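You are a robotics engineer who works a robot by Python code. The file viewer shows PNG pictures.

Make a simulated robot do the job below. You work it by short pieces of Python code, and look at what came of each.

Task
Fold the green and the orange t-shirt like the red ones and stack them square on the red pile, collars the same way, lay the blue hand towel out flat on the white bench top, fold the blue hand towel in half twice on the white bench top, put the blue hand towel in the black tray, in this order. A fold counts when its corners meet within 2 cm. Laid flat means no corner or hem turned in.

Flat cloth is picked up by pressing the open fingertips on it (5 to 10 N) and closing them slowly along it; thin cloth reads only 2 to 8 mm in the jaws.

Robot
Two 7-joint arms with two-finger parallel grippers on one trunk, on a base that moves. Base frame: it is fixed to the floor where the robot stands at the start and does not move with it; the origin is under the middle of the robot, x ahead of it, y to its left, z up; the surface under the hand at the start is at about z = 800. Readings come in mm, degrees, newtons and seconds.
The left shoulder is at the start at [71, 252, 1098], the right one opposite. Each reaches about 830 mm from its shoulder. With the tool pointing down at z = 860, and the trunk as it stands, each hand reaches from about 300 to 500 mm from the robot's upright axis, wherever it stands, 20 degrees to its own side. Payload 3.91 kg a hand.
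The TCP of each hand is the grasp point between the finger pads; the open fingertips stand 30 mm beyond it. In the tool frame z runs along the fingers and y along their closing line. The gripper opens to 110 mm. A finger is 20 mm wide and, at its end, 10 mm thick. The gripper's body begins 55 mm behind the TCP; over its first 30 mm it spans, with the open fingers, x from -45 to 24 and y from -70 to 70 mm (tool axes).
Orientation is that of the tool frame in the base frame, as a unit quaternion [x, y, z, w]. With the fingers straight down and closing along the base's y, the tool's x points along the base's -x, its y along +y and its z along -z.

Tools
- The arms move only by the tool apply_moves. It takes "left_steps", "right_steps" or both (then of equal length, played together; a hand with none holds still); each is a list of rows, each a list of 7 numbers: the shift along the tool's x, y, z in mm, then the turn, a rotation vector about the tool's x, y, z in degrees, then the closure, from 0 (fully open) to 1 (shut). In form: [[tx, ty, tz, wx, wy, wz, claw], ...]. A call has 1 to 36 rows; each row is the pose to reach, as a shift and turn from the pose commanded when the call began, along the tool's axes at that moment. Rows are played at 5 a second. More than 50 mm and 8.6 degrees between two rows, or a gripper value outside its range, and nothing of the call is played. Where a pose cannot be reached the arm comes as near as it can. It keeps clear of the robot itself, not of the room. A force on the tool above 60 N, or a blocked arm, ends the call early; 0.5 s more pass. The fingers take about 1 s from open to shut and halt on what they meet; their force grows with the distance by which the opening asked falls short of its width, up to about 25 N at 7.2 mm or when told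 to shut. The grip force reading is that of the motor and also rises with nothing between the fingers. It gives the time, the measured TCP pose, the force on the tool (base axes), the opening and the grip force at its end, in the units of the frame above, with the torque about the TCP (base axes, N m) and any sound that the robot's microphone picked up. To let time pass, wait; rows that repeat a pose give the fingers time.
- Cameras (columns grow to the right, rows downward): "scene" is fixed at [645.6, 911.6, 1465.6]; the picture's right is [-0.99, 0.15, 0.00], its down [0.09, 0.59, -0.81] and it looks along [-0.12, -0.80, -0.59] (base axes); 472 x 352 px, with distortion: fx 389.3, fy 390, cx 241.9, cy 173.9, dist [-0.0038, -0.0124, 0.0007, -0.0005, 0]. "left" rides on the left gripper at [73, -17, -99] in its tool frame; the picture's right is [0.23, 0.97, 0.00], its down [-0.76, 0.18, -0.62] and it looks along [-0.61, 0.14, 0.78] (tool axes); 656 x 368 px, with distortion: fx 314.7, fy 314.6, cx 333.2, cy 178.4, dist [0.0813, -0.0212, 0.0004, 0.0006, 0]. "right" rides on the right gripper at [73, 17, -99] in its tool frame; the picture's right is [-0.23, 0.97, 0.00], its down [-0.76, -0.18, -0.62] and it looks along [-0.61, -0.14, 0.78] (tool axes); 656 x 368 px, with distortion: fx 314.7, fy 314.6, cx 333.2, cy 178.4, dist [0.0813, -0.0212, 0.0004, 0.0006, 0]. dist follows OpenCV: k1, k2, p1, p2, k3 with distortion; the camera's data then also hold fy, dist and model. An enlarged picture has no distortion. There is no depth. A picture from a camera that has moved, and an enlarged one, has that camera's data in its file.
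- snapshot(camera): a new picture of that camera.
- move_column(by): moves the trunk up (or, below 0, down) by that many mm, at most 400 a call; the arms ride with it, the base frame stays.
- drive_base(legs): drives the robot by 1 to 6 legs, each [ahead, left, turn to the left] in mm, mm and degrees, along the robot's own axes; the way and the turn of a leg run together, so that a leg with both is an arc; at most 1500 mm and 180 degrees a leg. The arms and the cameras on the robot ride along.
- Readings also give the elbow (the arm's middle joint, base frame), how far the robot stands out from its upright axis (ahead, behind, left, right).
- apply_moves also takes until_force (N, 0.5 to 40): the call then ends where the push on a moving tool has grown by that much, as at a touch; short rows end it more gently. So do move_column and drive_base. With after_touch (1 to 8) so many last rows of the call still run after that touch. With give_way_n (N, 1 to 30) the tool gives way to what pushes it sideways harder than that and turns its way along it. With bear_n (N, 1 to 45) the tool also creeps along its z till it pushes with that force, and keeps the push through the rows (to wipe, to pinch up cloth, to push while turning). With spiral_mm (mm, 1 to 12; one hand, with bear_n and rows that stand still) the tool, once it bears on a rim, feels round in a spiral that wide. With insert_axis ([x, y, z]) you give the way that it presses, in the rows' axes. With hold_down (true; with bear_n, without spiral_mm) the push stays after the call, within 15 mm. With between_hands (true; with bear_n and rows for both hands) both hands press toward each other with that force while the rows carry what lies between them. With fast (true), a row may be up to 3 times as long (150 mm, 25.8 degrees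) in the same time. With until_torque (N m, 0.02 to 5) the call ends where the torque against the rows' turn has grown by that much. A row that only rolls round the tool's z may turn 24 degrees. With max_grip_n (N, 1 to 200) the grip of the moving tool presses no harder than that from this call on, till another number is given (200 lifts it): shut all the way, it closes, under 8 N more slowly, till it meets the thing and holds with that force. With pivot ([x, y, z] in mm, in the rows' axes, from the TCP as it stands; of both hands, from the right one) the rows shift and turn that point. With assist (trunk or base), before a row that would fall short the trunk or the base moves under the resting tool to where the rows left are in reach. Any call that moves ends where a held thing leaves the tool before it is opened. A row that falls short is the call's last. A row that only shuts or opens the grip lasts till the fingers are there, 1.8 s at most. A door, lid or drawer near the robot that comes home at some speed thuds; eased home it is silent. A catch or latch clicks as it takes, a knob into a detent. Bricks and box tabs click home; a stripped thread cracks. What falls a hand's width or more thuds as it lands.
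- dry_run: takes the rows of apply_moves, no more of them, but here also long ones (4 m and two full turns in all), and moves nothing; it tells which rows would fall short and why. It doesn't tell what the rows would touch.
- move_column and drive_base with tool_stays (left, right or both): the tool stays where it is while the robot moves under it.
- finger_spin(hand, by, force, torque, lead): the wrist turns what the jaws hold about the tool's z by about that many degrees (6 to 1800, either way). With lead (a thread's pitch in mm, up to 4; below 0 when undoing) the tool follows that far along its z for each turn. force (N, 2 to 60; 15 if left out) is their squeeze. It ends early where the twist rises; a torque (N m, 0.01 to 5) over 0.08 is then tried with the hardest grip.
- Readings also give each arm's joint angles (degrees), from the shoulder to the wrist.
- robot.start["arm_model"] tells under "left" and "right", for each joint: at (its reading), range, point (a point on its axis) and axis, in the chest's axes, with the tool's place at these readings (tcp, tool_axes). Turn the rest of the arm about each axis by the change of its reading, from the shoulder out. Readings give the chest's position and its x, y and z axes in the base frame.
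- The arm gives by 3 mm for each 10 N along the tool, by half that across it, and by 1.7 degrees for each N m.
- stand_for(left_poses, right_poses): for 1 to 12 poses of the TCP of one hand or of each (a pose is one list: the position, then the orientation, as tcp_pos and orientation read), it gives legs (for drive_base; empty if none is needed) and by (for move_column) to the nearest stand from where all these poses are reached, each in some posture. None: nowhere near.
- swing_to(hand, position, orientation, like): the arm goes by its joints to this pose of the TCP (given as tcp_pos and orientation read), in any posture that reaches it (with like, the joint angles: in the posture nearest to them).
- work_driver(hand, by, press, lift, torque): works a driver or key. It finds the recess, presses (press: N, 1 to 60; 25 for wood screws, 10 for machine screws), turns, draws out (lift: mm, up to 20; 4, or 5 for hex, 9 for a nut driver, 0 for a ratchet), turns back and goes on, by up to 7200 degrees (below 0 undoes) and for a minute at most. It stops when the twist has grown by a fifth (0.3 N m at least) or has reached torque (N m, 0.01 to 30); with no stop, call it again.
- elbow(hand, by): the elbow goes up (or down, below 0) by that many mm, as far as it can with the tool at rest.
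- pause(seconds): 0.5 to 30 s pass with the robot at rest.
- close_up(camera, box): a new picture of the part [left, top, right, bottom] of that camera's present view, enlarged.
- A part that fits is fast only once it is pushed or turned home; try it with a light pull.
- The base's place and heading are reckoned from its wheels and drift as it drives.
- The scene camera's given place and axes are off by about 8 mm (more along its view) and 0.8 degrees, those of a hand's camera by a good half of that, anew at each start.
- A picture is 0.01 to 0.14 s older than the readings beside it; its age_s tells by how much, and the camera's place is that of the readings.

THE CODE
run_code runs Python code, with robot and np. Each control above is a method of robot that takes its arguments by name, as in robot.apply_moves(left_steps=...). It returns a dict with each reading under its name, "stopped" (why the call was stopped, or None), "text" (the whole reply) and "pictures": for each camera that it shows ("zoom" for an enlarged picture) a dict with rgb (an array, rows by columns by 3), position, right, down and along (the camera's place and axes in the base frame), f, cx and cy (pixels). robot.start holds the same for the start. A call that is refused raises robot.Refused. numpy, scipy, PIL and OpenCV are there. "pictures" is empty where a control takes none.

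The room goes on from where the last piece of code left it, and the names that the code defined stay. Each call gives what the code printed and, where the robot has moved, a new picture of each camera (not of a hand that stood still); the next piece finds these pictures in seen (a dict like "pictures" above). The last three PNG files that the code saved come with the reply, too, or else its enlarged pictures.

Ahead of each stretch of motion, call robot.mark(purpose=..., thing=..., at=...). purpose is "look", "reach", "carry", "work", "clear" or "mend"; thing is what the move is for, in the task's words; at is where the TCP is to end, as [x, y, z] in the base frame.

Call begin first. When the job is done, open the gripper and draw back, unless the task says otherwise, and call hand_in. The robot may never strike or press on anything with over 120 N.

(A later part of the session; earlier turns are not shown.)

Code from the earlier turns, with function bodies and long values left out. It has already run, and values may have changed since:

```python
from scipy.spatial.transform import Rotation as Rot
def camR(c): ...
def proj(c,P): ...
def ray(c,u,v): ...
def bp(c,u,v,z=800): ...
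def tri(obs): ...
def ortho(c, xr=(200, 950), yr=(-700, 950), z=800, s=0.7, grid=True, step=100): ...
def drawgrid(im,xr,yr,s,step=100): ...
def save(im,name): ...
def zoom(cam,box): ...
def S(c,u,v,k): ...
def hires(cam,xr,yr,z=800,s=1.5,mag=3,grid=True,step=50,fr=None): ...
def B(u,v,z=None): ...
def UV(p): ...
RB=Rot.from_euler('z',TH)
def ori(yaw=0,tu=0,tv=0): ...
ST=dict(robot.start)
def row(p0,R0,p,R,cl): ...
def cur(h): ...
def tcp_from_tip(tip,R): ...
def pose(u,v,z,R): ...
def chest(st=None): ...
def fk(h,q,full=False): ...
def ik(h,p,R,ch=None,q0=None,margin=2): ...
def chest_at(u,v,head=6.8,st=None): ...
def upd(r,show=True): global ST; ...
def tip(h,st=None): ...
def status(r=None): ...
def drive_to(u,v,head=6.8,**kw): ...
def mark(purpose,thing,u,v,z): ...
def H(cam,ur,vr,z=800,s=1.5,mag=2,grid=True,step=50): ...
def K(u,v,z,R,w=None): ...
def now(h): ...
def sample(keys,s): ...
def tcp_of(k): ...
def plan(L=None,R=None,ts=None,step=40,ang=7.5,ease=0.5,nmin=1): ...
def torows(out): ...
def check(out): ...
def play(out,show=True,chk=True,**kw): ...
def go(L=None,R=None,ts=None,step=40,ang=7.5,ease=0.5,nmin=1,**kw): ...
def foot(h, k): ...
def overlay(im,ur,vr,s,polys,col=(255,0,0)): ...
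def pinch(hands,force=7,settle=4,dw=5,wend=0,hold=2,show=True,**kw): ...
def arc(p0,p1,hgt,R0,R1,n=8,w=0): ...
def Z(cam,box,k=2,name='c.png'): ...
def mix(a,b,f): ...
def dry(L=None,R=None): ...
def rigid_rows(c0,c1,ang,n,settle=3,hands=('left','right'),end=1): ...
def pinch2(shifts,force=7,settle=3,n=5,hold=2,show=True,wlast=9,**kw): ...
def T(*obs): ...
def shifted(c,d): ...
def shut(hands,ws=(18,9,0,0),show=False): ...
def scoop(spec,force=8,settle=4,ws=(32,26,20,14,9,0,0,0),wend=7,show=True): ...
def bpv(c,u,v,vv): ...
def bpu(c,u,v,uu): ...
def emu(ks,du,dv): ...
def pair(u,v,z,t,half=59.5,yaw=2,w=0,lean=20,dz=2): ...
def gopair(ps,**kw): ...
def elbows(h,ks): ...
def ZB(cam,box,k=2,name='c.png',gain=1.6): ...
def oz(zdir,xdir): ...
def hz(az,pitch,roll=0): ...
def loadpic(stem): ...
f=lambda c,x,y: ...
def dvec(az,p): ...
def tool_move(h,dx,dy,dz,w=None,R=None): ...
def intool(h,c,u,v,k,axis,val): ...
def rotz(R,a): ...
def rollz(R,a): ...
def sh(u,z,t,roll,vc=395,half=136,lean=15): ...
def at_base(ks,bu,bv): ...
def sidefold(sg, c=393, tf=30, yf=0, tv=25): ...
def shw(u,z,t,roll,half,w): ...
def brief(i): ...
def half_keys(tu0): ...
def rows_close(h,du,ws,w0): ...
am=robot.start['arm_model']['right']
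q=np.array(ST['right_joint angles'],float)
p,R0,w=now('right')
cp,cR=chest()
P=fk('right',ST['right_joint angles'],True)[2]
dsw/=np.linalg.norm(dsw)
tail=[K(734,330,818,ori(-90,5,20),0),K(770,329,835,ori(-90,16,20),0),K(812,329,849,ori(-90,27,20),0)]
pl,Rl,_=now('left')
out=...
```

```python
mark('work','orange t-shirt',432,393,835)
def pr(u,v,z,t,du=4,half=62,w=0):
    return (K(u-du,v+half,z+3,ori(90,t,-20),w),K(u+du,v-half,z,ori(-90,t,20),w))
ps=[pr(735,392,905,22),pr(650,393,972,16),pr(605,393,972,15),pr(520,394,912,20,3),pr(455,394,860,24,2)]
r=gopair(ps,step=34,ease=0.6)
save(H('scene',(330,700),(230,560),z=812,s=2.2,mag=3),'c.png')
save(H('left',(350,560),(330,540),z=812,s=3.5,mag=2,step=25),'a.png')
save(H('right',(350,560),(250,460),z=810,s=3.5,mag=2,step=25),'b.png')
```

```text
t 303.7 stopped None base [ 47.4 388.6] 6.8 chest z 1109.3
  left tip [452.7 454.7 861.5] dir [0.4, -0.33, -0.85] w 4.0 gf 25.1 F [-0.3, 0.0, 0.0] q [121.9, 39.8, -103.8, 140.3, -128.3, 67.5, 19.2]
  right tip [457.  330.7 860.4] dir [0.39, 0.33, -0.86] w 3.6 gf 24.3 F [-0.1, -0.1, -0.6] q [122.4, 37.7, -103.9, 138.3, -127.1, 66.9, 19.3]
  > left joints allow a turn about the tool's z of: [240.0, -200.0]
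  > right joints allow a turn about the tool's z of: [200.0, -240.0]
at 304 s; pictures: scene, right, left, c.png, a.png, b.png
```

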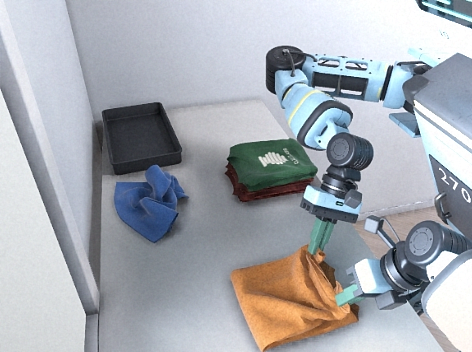

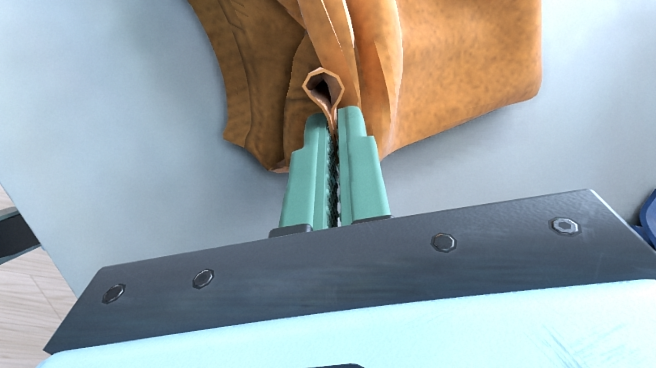

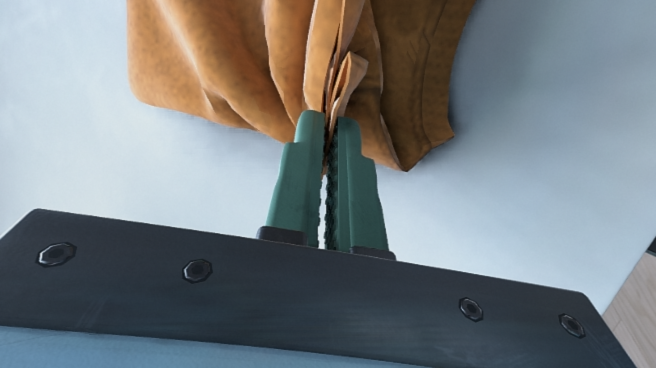

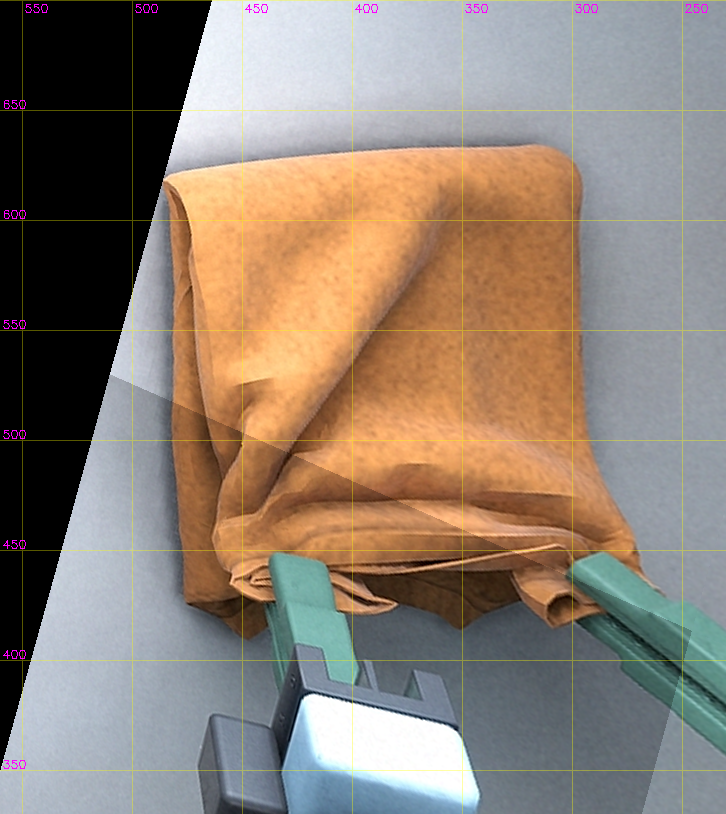

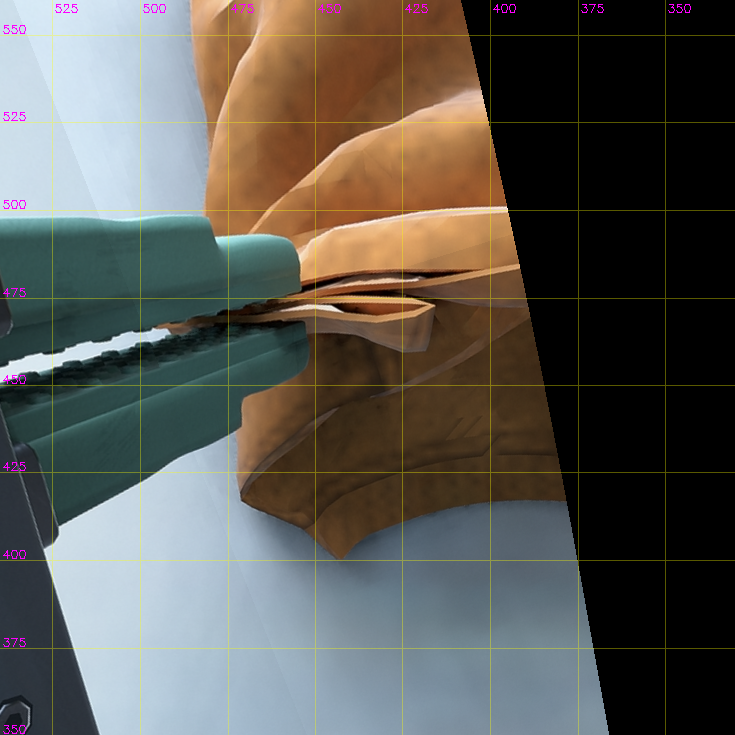

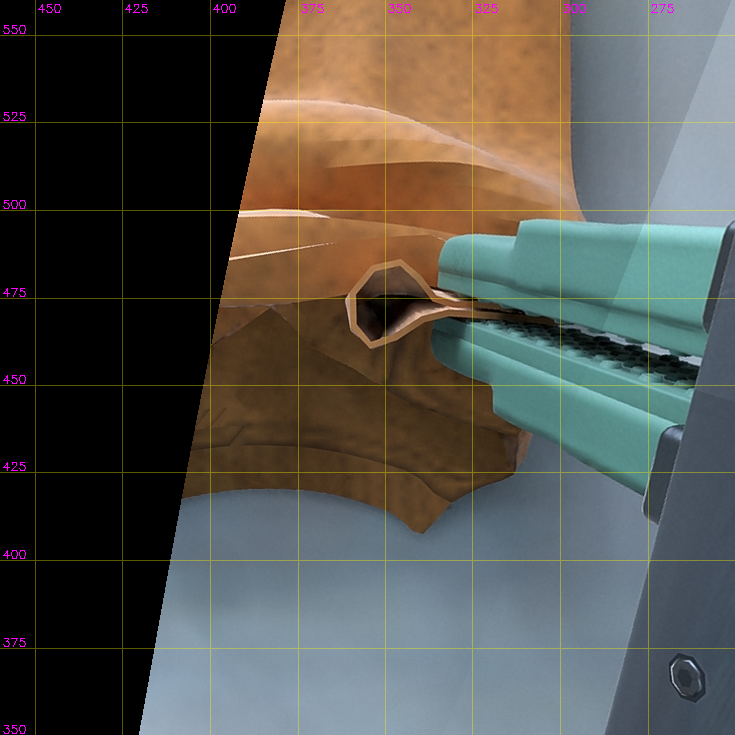

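```python
mark('work','orange t-shirt',427,392,828)
r=go(L=[K(436,454,843,ori(90,22,-20),0),K(424,454,829,ori(90,20,-20),0)],R=[K(441,330,840,ori(-90,22,20),0),K(430,329,826,ori(-90,20,20),0)],step=15,show=False)
mark('clear','orange t-shirt',398,392,845)
Lr=[K(424,454,829,ori(90,20,-20),14),K(423,454,829,ori(90,19,-20),14),K(417,454,831,ori(90,16,-20),14),K(408,454,834,ori(90,12,-20),14),K(399,454,840,ori(90,8,-20),14),K(396,454,855,ori(90,5,-20),14),K(400,454,875,ori(90,4,-20),20)]
Rr=[K(430,329,826,ori(-90,20,20),14),K(429,329,826,ori(-90,19,20),14),K(423,329,828,ori(-90,16,20),14),K(414,329,831,ori(-90,12,20),14),K(405,329,837,ori(-90,8,20),14),K(402,329,852,ori(-90,5,20),14),K(404,329,872,ori(-90,4,20),20)]
r=play({'left':Lr,'right':Rr})
save(H('scene',(330,700),(230,560),z=818,s=2.2,mag=3),'c.png')
save(H('left',(350,560),(330,540),z=815,s=3.5,mag=2,step=25),'a.png')
save(H('right',(350,560),(250,460),z=813,s=3.5,mag=2,step=25),'b.png')
```

```text
t 306.7 stopped None base [ 47.4 388.6] 6.8 chest z 1107.3
  left tip [400.1 454.1 874.8] dir [0.07, -0.34, -0.94] w 20.0 gf 0.1 F [-0.1, 0.0, -0.1] q [125.5, 40.8, -99.2, 137.4, -98.0, 63.8, 8.4]
  right tip [404.1 328.7 872.2] dir [0.07, 0.34, -0.94] w 19.6 gf 0.1 F [-0.1, -0.1, -0.3] q [125.4, 39.3, -99.7, 136.1, -98.4, 63.5, 8.4]
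  > left joints allow a turn about the tool's z of: [180.0, -160.0]
  > right joints allow a turn about the tool's z of: [160.0, -180.0]
at 307 s; pictures: scene, right, left, c.png, a.png, b.png
```

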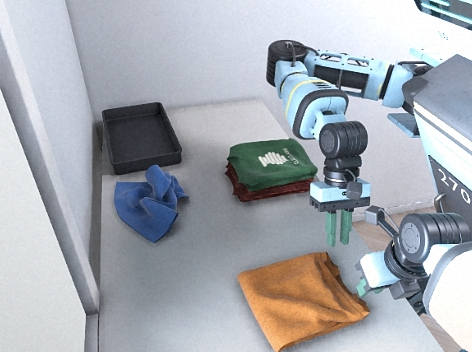

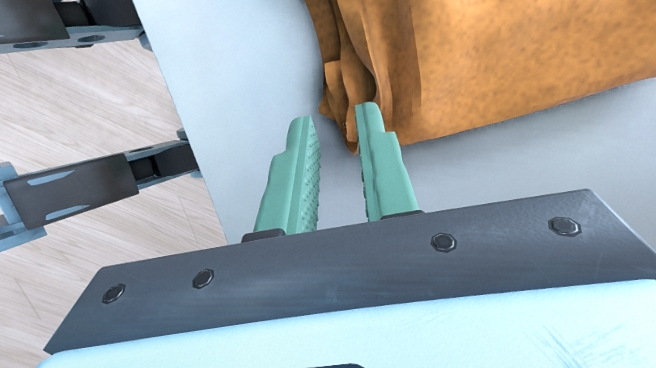

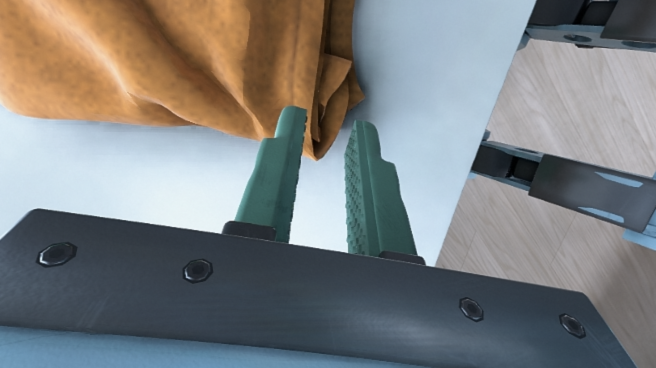

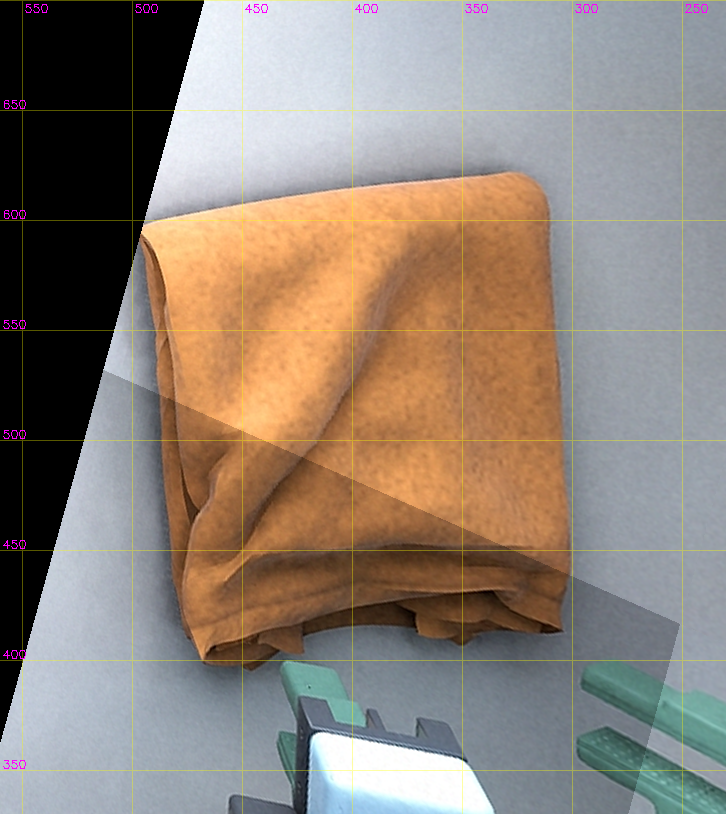

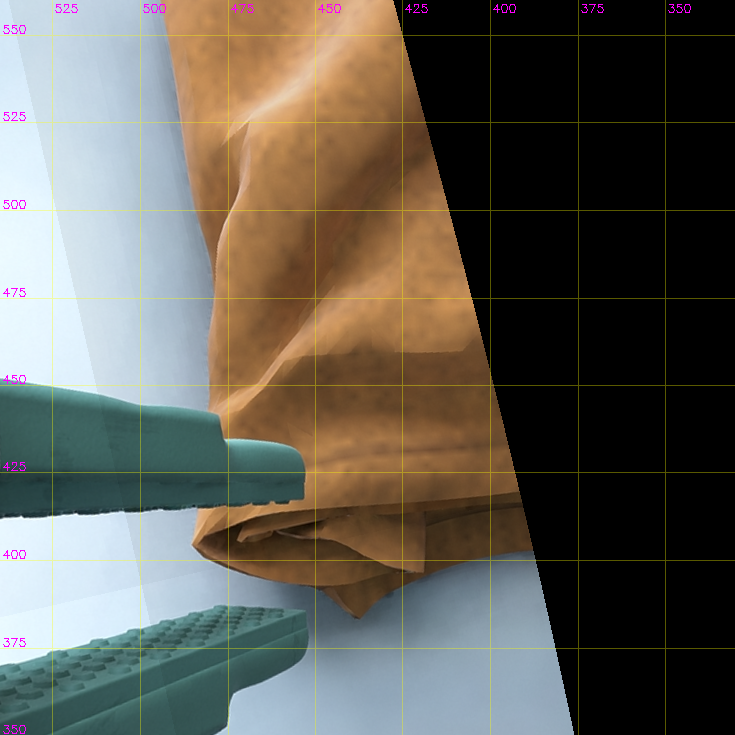

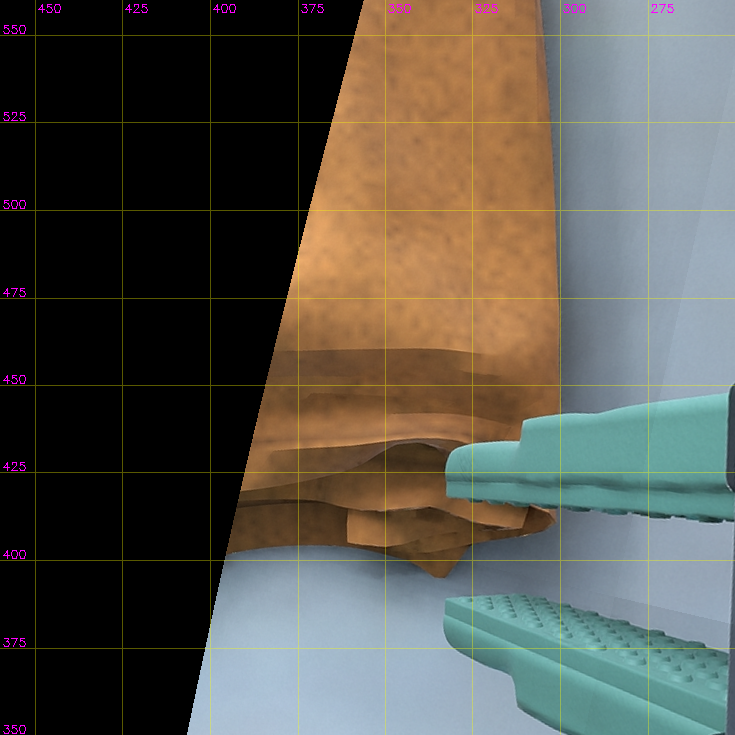

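```python
zs=Z('scene',[300,240,385,335],k=2,name='a.png')
zl=Z('left',[250,20,410,180],k=2,name='b.png')
zr=Z('right',[290,20,450,180],k=2,name='c.png')
print(zs['rgb'].shape,zl['rgb'].shape)
```

```text
(351, 472, 3) (373, 656, 3)
at 307 s; pictures: a.png, b.png, c.png
```

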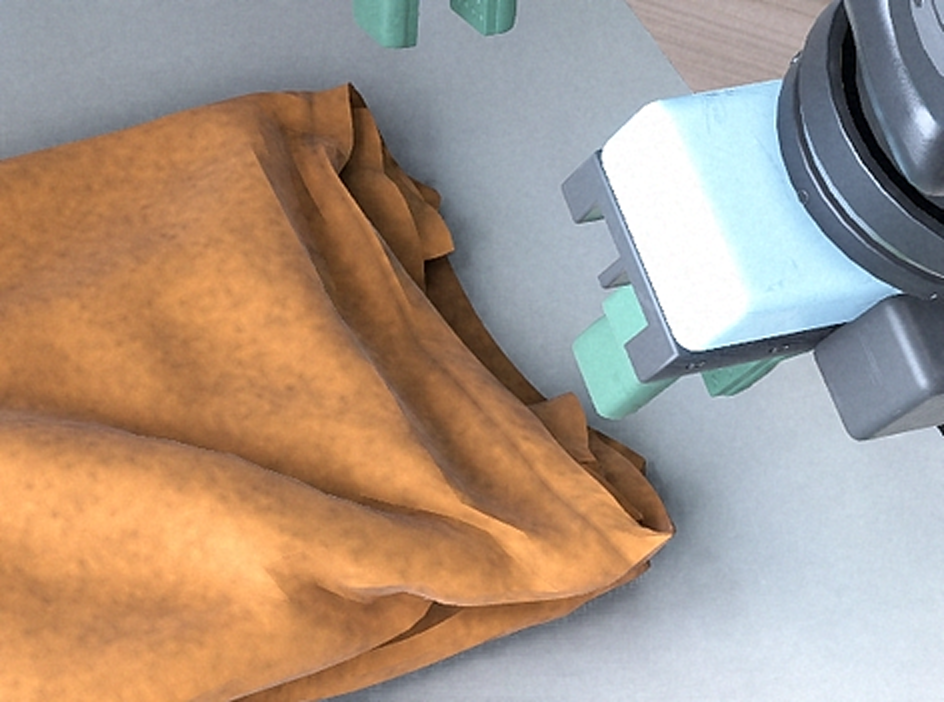

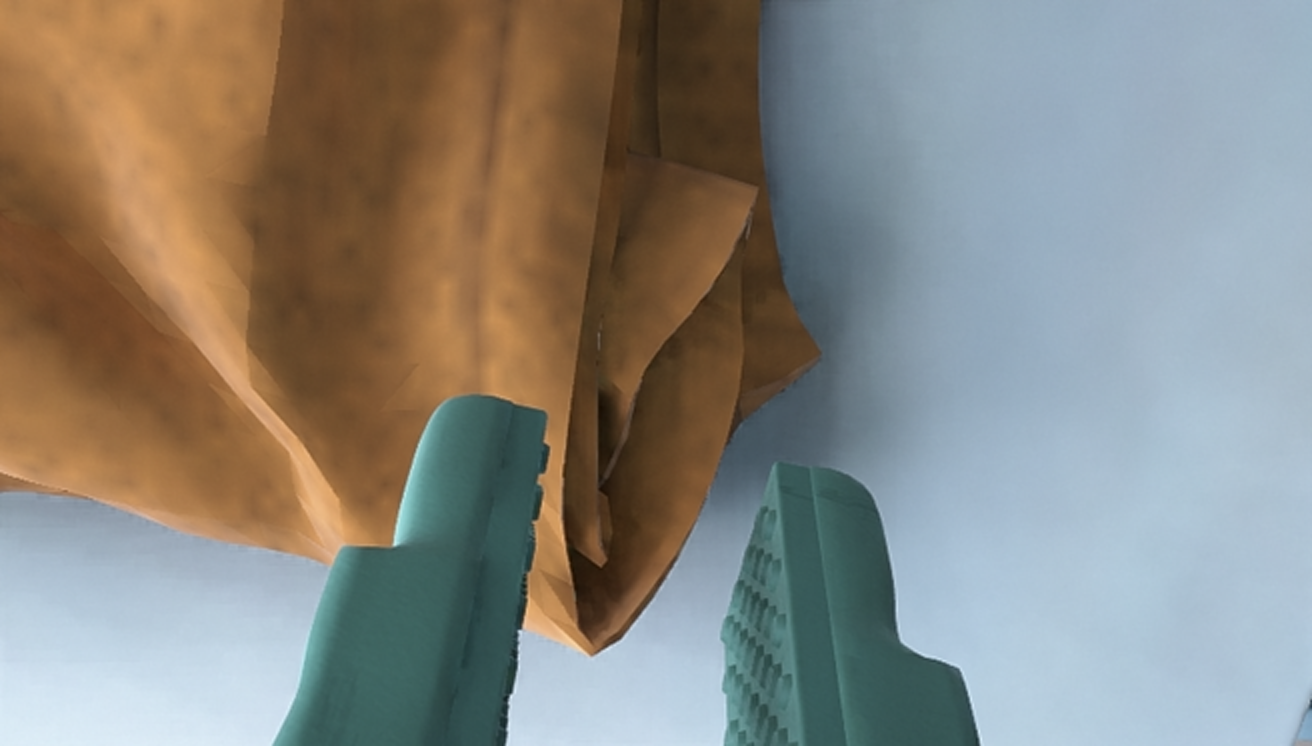

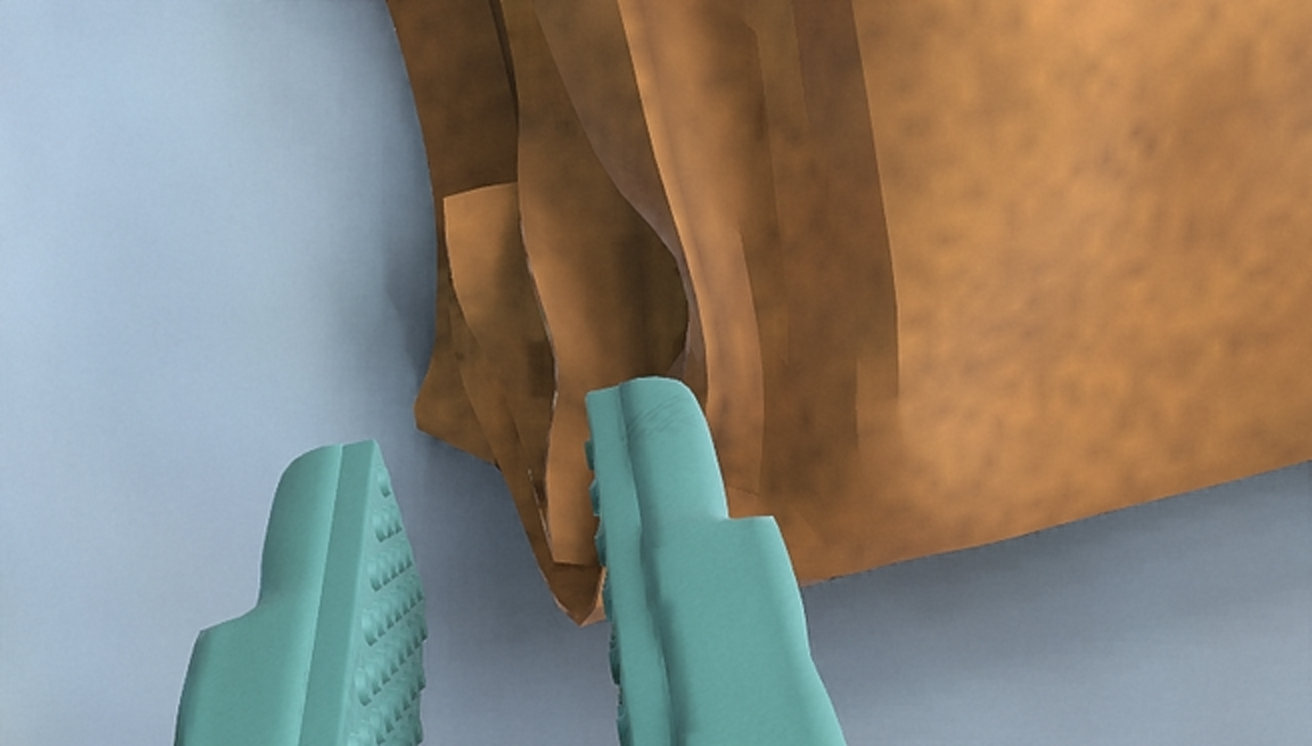

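```python
print('L hem fold corner',T((zs,670,533,2),(zl,592,655,2)))
print('L hem side-seam corner',T((zs,578,393,2),(zl,757,187,2)))
print('L collar tip',T((zs,646,460,2),(zl,821,353,2)))
print('R hem fold corner',T((zs,349,83,2),(zr,582,625,2)))
print('R hem side-seam corner',T((zs,453,253,2),(zr,445,198,2)))
print('R collar tip',T((zs,440,195,2),(zr,416,420,2)))
for nm,px in (('L shoulder',(650,565)),('L collar',(646,460)),('R collar',(440,195))):
    print(nm,UV(bp(*S(zs,*px,2),798)))
```

```text
L hem fold corner (array([406.8, 478.4, 834.9]), [2.6, 2.6])
L hem side-seam corner (array([396.9, 418.4, 810. ]), [0.7, 0.7])
L collar tip (array([383. , 436.8, 799.7]), [2.0, 2.0])
R hem fold corner (array([411.2, 301.4, 813.8]), [0.0, 0.0])
R hem side-seam corner (array([405.2, 361.1, 803.7]), [0.0, 0.0])
R collar tip (array([393.3, 332.3, 792.6]), [0.3, 0.3])
L shoulder [399.3 463.9 798. ]
L collar [383.9 434.8 798. ]
R collar [396.  336.4 798. ]
at 307 s; pictures: none, as the robot has not moved
```

```python
mark('reach','orange t-shirt',592,403,858)
ps=[pair(480,396,895,-2,62,3,30),pair(592,403,860,-10,62,6,38)]
r=gopair(ps)
save(H('left',(520,680),(380,560),z=812,s=4,mag=2,step=25),'a.png')
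save(H('right',(520,680),(250,430),z=810,s=4,mag=2,step=25),'b.png')
```

```text
t 308.6 stopped None base [ 47.4 388.6] 6.8 chest z 1107.8
  left tip [585.8 463.7 861.8] dir [-0.17, -0.34, -0.92] w 38.4 gf 0.0 F [0.0, 0.1, 0.5] q [120.1, 28.4, -95.8, 83.7, -68.9, 74.4, -32.8]
  right tip [598.3 341.  859.9] dir [-0.17, 0.34, -0.93] w 36.8 gf 0.1 F [-0.1, 0.1, 0.0] q [118.4, 23.2, -93.6, 78.2, -70.3, 75.4, -44.1]
  > left joints allow a turn about the tool's z of: [140.0, -230.0]
  > right joints allow a turn about the tool's z of: [240.0, -130.0]
at 309 s; pictures: scene, right, left, a.png, b.png
```

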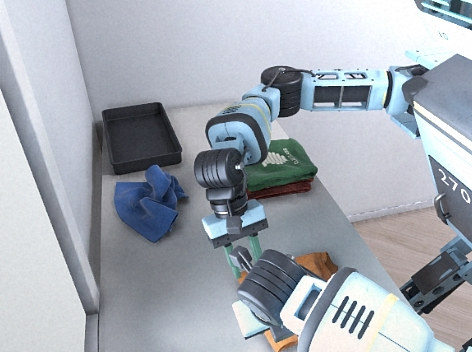

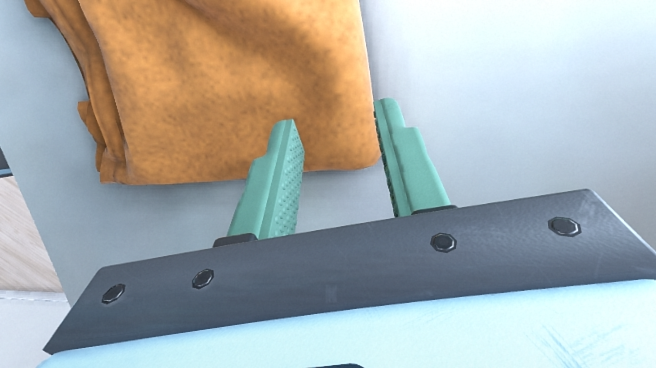

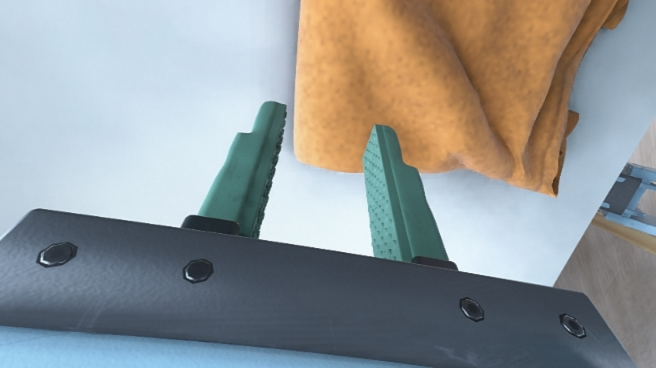

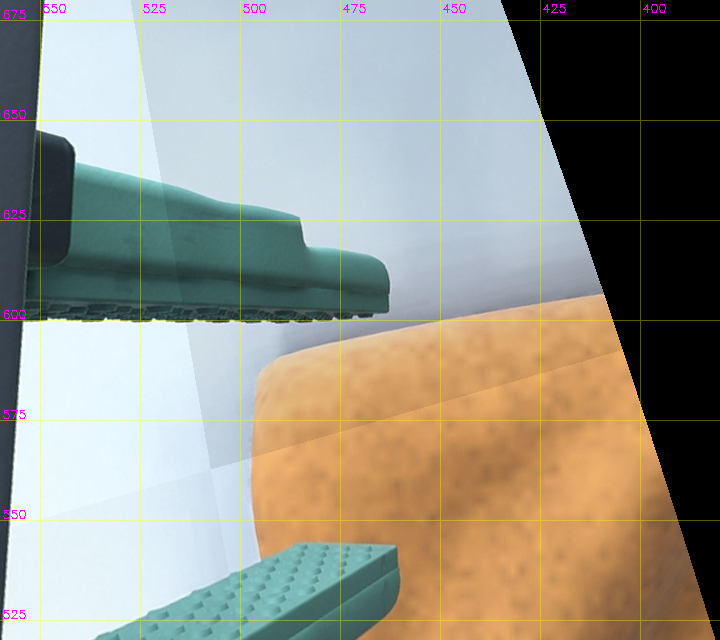

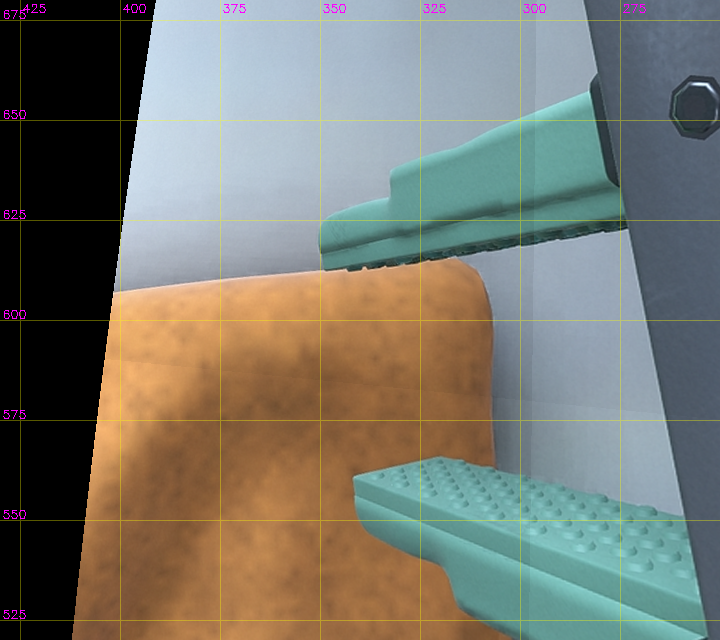

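```python
mark('reach','orange t-shirt',575,402,810)
r=go(L=[K(583,464,816,ori(98,-10,-20),38)],R=[K(598,340,813,ori(-85,-10,20),38)],step=16,nmin=3,show=False)
status()
r=scoop({'left':(98,-20,-10,-20,1),'right':(-85,20,-10,-20,1)},force=8)
```

```text
t 309.8 stopped None base [ 47.3 388.6] 6.8 chest z 1107.9
  left tip [583.2 464.1 815.9] dir [-0.17, -0.34, -0.93] w 38.4 gf 0.3 F [-0.2, 0.1, 0.6] q [115.8, 28.3, -97.4, 83.4, -71.9, 70.2, -31.8]
  right tip [598.9 339.5 813. ] dir [-0.16, 0.34, -0.93] w 36.4 gf 0.0 F [0.1, 0.1, 0.2] q [114.9, 22.7, -96.5, 76.8, -72.0, 70.9, -45.7]
  > left joints allow a turn about the tool's z of: [140.0, -230.0]
  > right joints allow a turn about the tool's z of: [240.0, -120.0]
t 312.3 stopped None base [ 47.4 388.6] 6.8 chest z 1107.9
  left tip [566.2 459.2 812.7] dir [-0.33, -0.34, -0.88] w 8.0 gf 16.9 F [1.4, 1.0, 6.6] q [113.5, 25.1, -96.0, 76.5, -64.8, 77.7, -35.5]
  right tip [582.5 341.6 809.2] dir [-0.33, 0.34, -0.88] w 8.0 gf 15.9 F [1.5, 0.7, 7.2] q [112.6, 19.4, -95.0, 68.9, -65.1, 79.1, -49.6]
  > left joints allow a turn about the tool's z of: [140.0, -230.0]
  > right joints allow a turn about the tool's z of: [240.0, -120.0]
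at 312 s; pictures: scene, right, left
```

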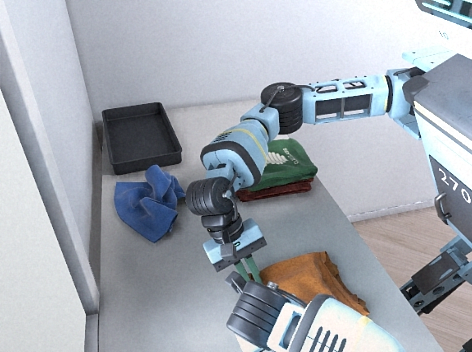

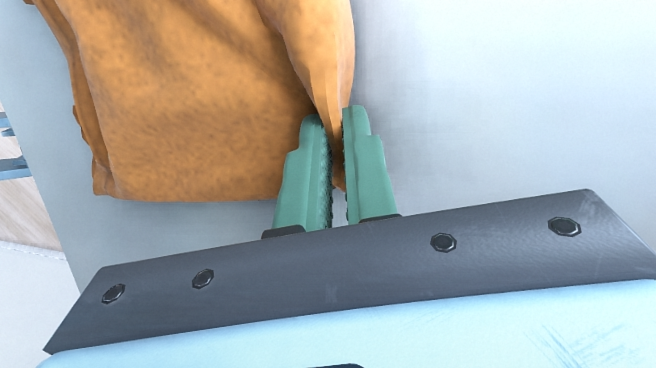

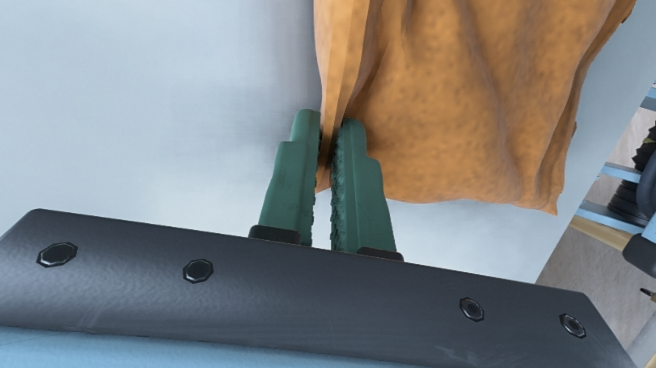

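```python
lay=[pair(592,-15,1112,12),pair(562,-17,1078,14),pair(490,-19,1005,24),pair(440,-21,965,29),pair(385,-23,945,32),pair(360,-25,915,33),pair(341,-26,888,33),pair(318,-15,965,8,w=22)]
for bu,bv in ((-98,64),(-110,90),(-125,90),(-125,110)):
    L=at_base([p[0] for p in lay],bu,bv); R=at_base([p[1] for p in lay],bu,bv)
    b=UV(ST['robot x, y, heading'][:2])
    e=elbows('right',R)
    print(bu,bv,dry(L,R)[:150],'right elbow v',(e[:,1]-b[1]+bv).round())
```

```text
-98 64 every row is in reach right elbow v [-257. -317. -400. -429. -449. -456. -459. -440.]
-110 90 left hand would fall short: row 1 (row 1: the arm is stretched; short by 41.0 mm and 4.0 degrees; another posture of the arm reaches the last pose; wi right elbow v [-225. -294. -383. -415. -437. -445. -449. -427.]
-125 90 left hand would fall short: row 1 (row 1: the arm is stretched; short by 65.0 mm and 6.0 degrees; another posture of the arm reaches the last pose; wi right elbow v [-173. -278. -375. -409. -432. -441. -445. -422.]
-125 110 left hand would fall short: row 1, 2 (row 1: the arm is stretched; short by 78.0 mm and 7.0 degrees; another posture of the arm reaches the last pose; right elbow v [-165. -269. -366. -401. -424. -433. -438. -414.]
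at 313 s; pictures: scene
```

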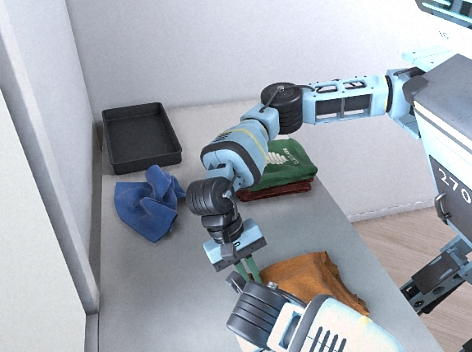

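```python
def at_pose(ks,bu,bv,dh):
    """keys as they would be seen from the present stand if the base stood at (bu,bv), turned dh from the bench axes"""
    b=UV(ST['robot x, y, heading'][:2]); h0=ST['robot x, y, heading'][2]-6.8
    Rz=Rot.from_euler('z',h0-dh,degrees=True)
    return [(Rz.apply(k[0]-[bu,bv,0])+[b[0],b[1],0],Rz*k[1],k[2]) for k in ks]
def back(P,bu,bv,dh):
    b=UV(ST['robot x, y, heading'][:2]); h0=ST['robot x, y, heading'][2]-6.8
    return Rot.from_euler('z',dh-h0,degrees=True).apply(P[:,:3]-[b[0],b[1],0])+[bu,bv,0]
for bu,bv,dh in ((-90,110,-8),(-90,140,-12),(-85,160,-15),(-80,130,-10)):
    L=at_pose([p[0] for p in lay],bu,bv,dh); R=at_pose([p[1] for p in lay],bu,bv,dh)
    e=back(elbows('right',R),bu,bv,dh)
    print(bu,bv,dh,dry(L,R)[:150],'right elbow v',e[:,1].round(),e[:,0].round())
```

```text
-90 110 -8 every row is in reach right elbow v [-160. -271. -369. -403. -426. -435. -440. -416.] [258. 238. 186. 157. 128. 117. 110. 134.]
-90 140 -12 right hand would fall short: row 1 (row 1: the arm is stretched; short by 38.0 mm and 3.0 degrees; another posture of the arm reaches the last pose; w right elbow v [-136. -115. -121. -128. -137. -145. -153. -118.] [242. 243. 251. 255. 257. 259. 258. 255.]
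-85 160 -15 right hand would fall short: row 1 (row 1: the arm is stretched; short by 57.0 mm and 5.0 degrees; another posture of the arm reaches the last pose; w right elbow v [-126. -107. -115. -125. -136. -146. -154. -116.] [232. 233. 241. 245. 246. 248. 248. 246.]
-80 130 -10 every row is in reach right elbow v [-158. -262. -360. -394. -418. -427. -432. -408.] [258. 234. 177. 145. 113. 100.  91. 120.]
at 313 s; pictures: scene
```

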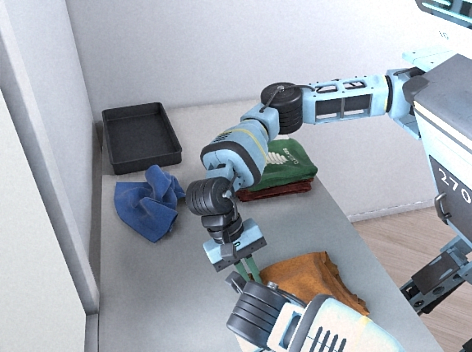

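```python
def qs(h,ks):
    q=ST[h+'_joint angles']; out=[]
    for k in ks:
        q,e1,e2=ik(h,tcp_of(k),k[1],None,q,margin=0.1); out.append(q.round())
    return np.array(out)
lay=[pair(592,-15,1112,18),pair(562,-17,1078,18),pair(490,-19,1005,24),pair(440,-21,965,29),pair(385,-23,945,32),pair(360,-25,915,33),pair(341,-26,888,33),pair(318,-15,965,8,w=22)]
for bu,bv,dh in ((-80,130,-10),(-70,150,-12),(-65,170,-14),(-70,180,-17)):
    L=at_pose([p[0] for p in lay],bu,bv,dh); R=at_pose([p[1] for p in lay],bu,bv,dh)
    e=back(elbows('right',R),bu,bv,dh)
    print(bu,bv,dh,dry(L,R)[:150],'\n   right elbow v',e[:,1].round(),'\n   q4 L',qs('left',L)[:,3],'R',qs('right',R)[:,3],'q2 L',qs('left',L)[:,1])
```

```text
-80 130 -10 every row is in reach 
   right elbow v [-226. -279. -360. -395. -419. -427. -432. -408.] 
   q4 L [ 58.  72. 100. 114. 125. 128. 130. 123.] R [ 42.  62.  97. 115. 129. 135. 138. 124.] q2 L [12. 17. 24. 24. 21. 19. 16. 24.]
-70 150 -12 every row is in reach 
   right elbow v [-217. -270. -351. -385. -408. -417. -422. -399.] 
   q4 L [ 61.  75. 102. 115. 125. 128. 130. 123.] R [ 42.  62.  97. 115. 129. 135. 138. 124.] q2 L [12. 17. 22. 22. 19. 17. 15. 20.]
-65 170 -14 every row is in reach 
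   right elbow v [-196. -254. -337. -372. -396. -403. -408. -385.] 
   q4 L [ 63.  75. 102. 115. 124. 127. 128. 122.] R [ 38.  59.  95. 113. 128. 133. 137. 123.] q2 L [14. 18. 23. 22. 17. 14. 11. 21.]
-70 180 -17 every row is in reach 
   right elbow v [-117. -226. -320. -358. -383. -392. -397. -371.] 
   q4 L [ 64.  77. 103. 115. 124. 127. 128. 122.] R [ 11.  50.  90. 109. 123. 129. 132. 118.] q2 L [17. 21. 25. 24. 19. 16. 13. 23.]
at 313 s; pictures: scene
```

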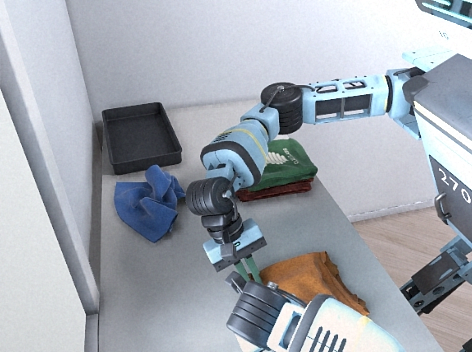

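```python
mark('carry','orange t-shirt',712,368,1122)
cp_=pair(578,-15,1122,17)
Lc=at_pose([cp_[0]],-68,160,-13)[0]; Rc=at_pose([cp_[1]],-68,160,-13)[0]
print(Lc[0],Rc[0])
ps=[pair(570,400,850,-14,59.5,7.5),pair(560,400,950,-2,59.5,7.5),pair(580,396,1050,8,59.5,9)]
r=go(L=[p[0] for p in ps]+[Lc],R=[p[1] for p in ps]+[Rc],step=30,ang=6,ease=0.7)
zs=Z('scene',[120,120,360,330],k=2,name='a.png')
```

```text
[ 700.9  420.9 1124. ] [ 731.7  305.9 1122. ]
t 317.2 stopped None base [ 47.3 388.6] 6.8 chest z 1107.3
  left tip [ 700.9  419.5 1119.6] dir [0.35, -0.26, -0.9] w 7.2 gf 14.2 F [-0.2, 0.0, -0.4] q [143.3, 14.2, -89.5, 64.0, -78.9, 80.1, -23.1]
  right tip [ 732.9  306.8 1116.6] dir [0.19, 0.39, -0.9] w 6.8 gf 14.1 F [-0.4, -0.2, -0.3] q [138.2, 12.6, -82.8, 43.0, -72.4, 88.0, -70.8]
  > left joints allow a turn about the tool's z of: [150.0, -200.0]
  > right joints allow a turn about the tool's z of: [250.0, -100.0]
at 317 s; pictures: scene, right, left, a.png
```

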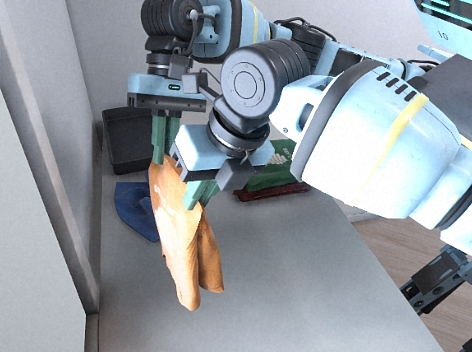

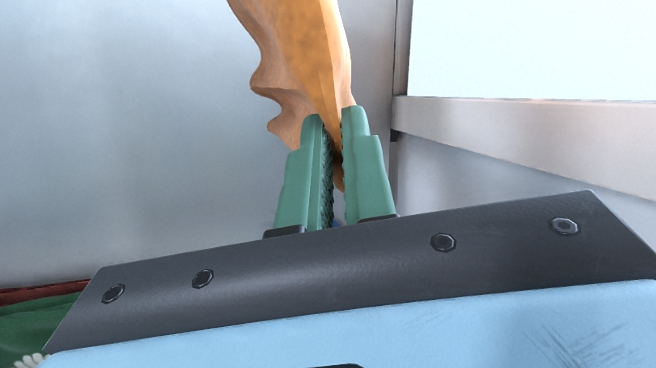

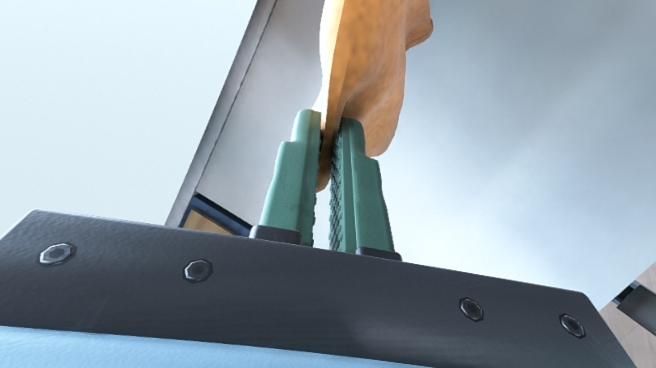

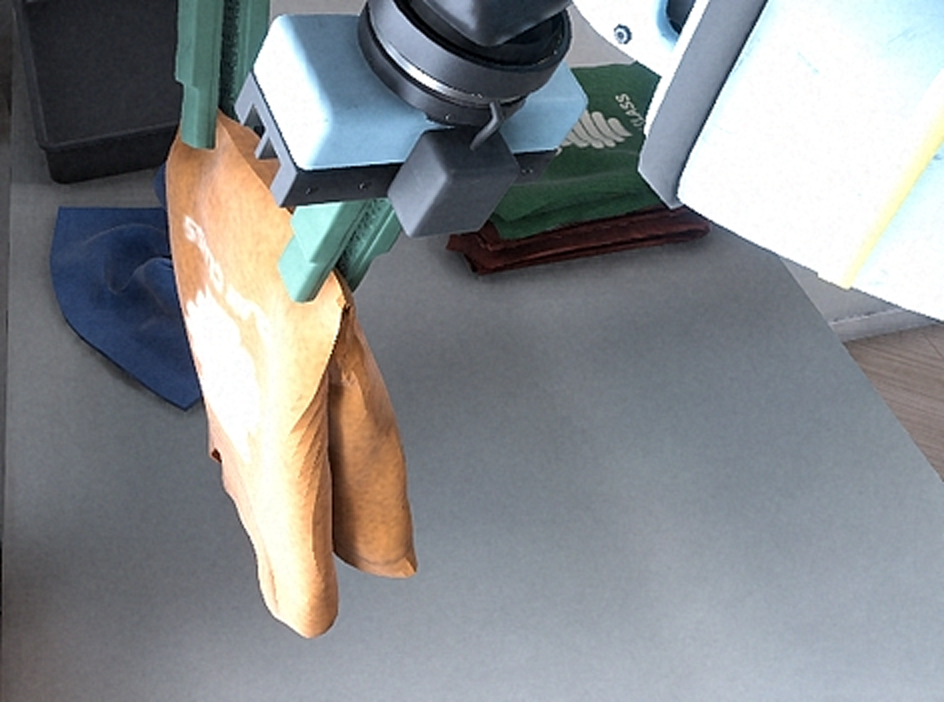

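```python
for px in ((315,635),(415,573),(213,455)):
    print(px,[bpv(*S(zs,*px,2),v).round() for v in (420,440,460)] )
zr=Z('right',[200,0,420,200],k=1.6,name='b.png'); zl=Z('left',[270,0,490,200],k=1.6,name='c.png')
```

```text
(315, 635) [array([725., 420., 882.]), array([726., 440., 911.]), array([727., 460., 939.])]
(415, 573) [array([671., 420., 914.]), array([675., 440., 941.]), array([679., 460., 968.])]
(213, 455) [array([ 759.,  420., 1028.]), array([ 759.,  440., 1049.]), array([ 758.,  460., 1071.])]
at 319 s; pictures: b.png, c.png
```

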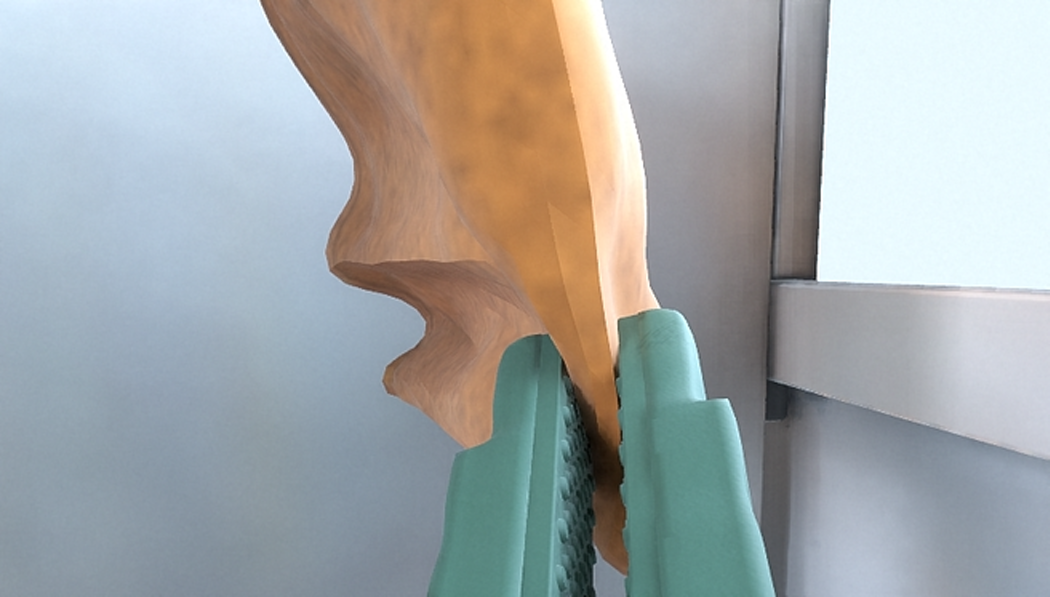

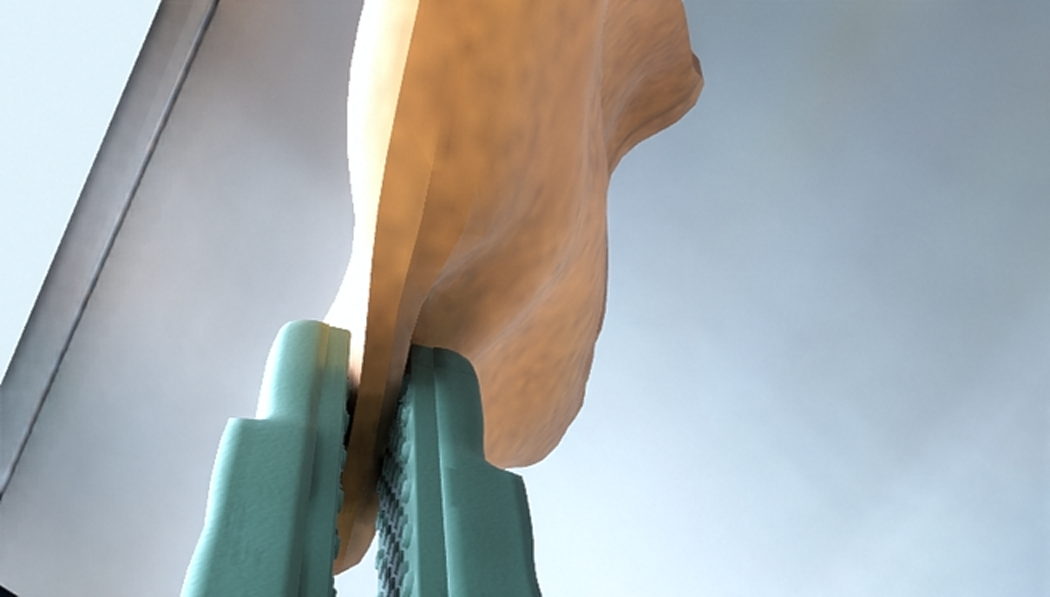

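```python
mark('carry','orange t-shirt',578,-15,1122)
r=drive_to(-68,160,6.8-13)
print(ST['stands out'])
zs=Z('scene',[150,80,330,220],k=2,name='a.png')
save(H('left',(300,620),(-140,140),z=872,s=2.5,mag=2,step=25),'b.png')
save(H('right',(300,620),(-170,110),z=872,s=2.5,mag=2,step=25),'c.png')
```

```text
leg [ -88.9 -240.7  -13. ]
t 321.6 stopped None base [-70.  162.5] -7.0 chest z 1107.2
  left tip [ 572.9   38.6 1119.5] dir [0.28, -0.34, -0.9] w 7.2 gf 14.5 F [-0.3, -0.1, -0.5] q [143.3, 14.3, -89.6, 64.2, -78.9, 80.0, -22.9]
  right tip [ 577.2  -78.9 1116.3] dir [0.28, 0.33, -0.9] w 6.8 gf 14.2 F [0.0, 0.1, -0.4] q [138.2, 12.7, -82.8, 43.2, -72.5, 87.9, -70.7]
[730.0, 300.0, 370.0, 360.0]
at 323 s; pictures: scene, right, left, a.png, b.png, c.png
```

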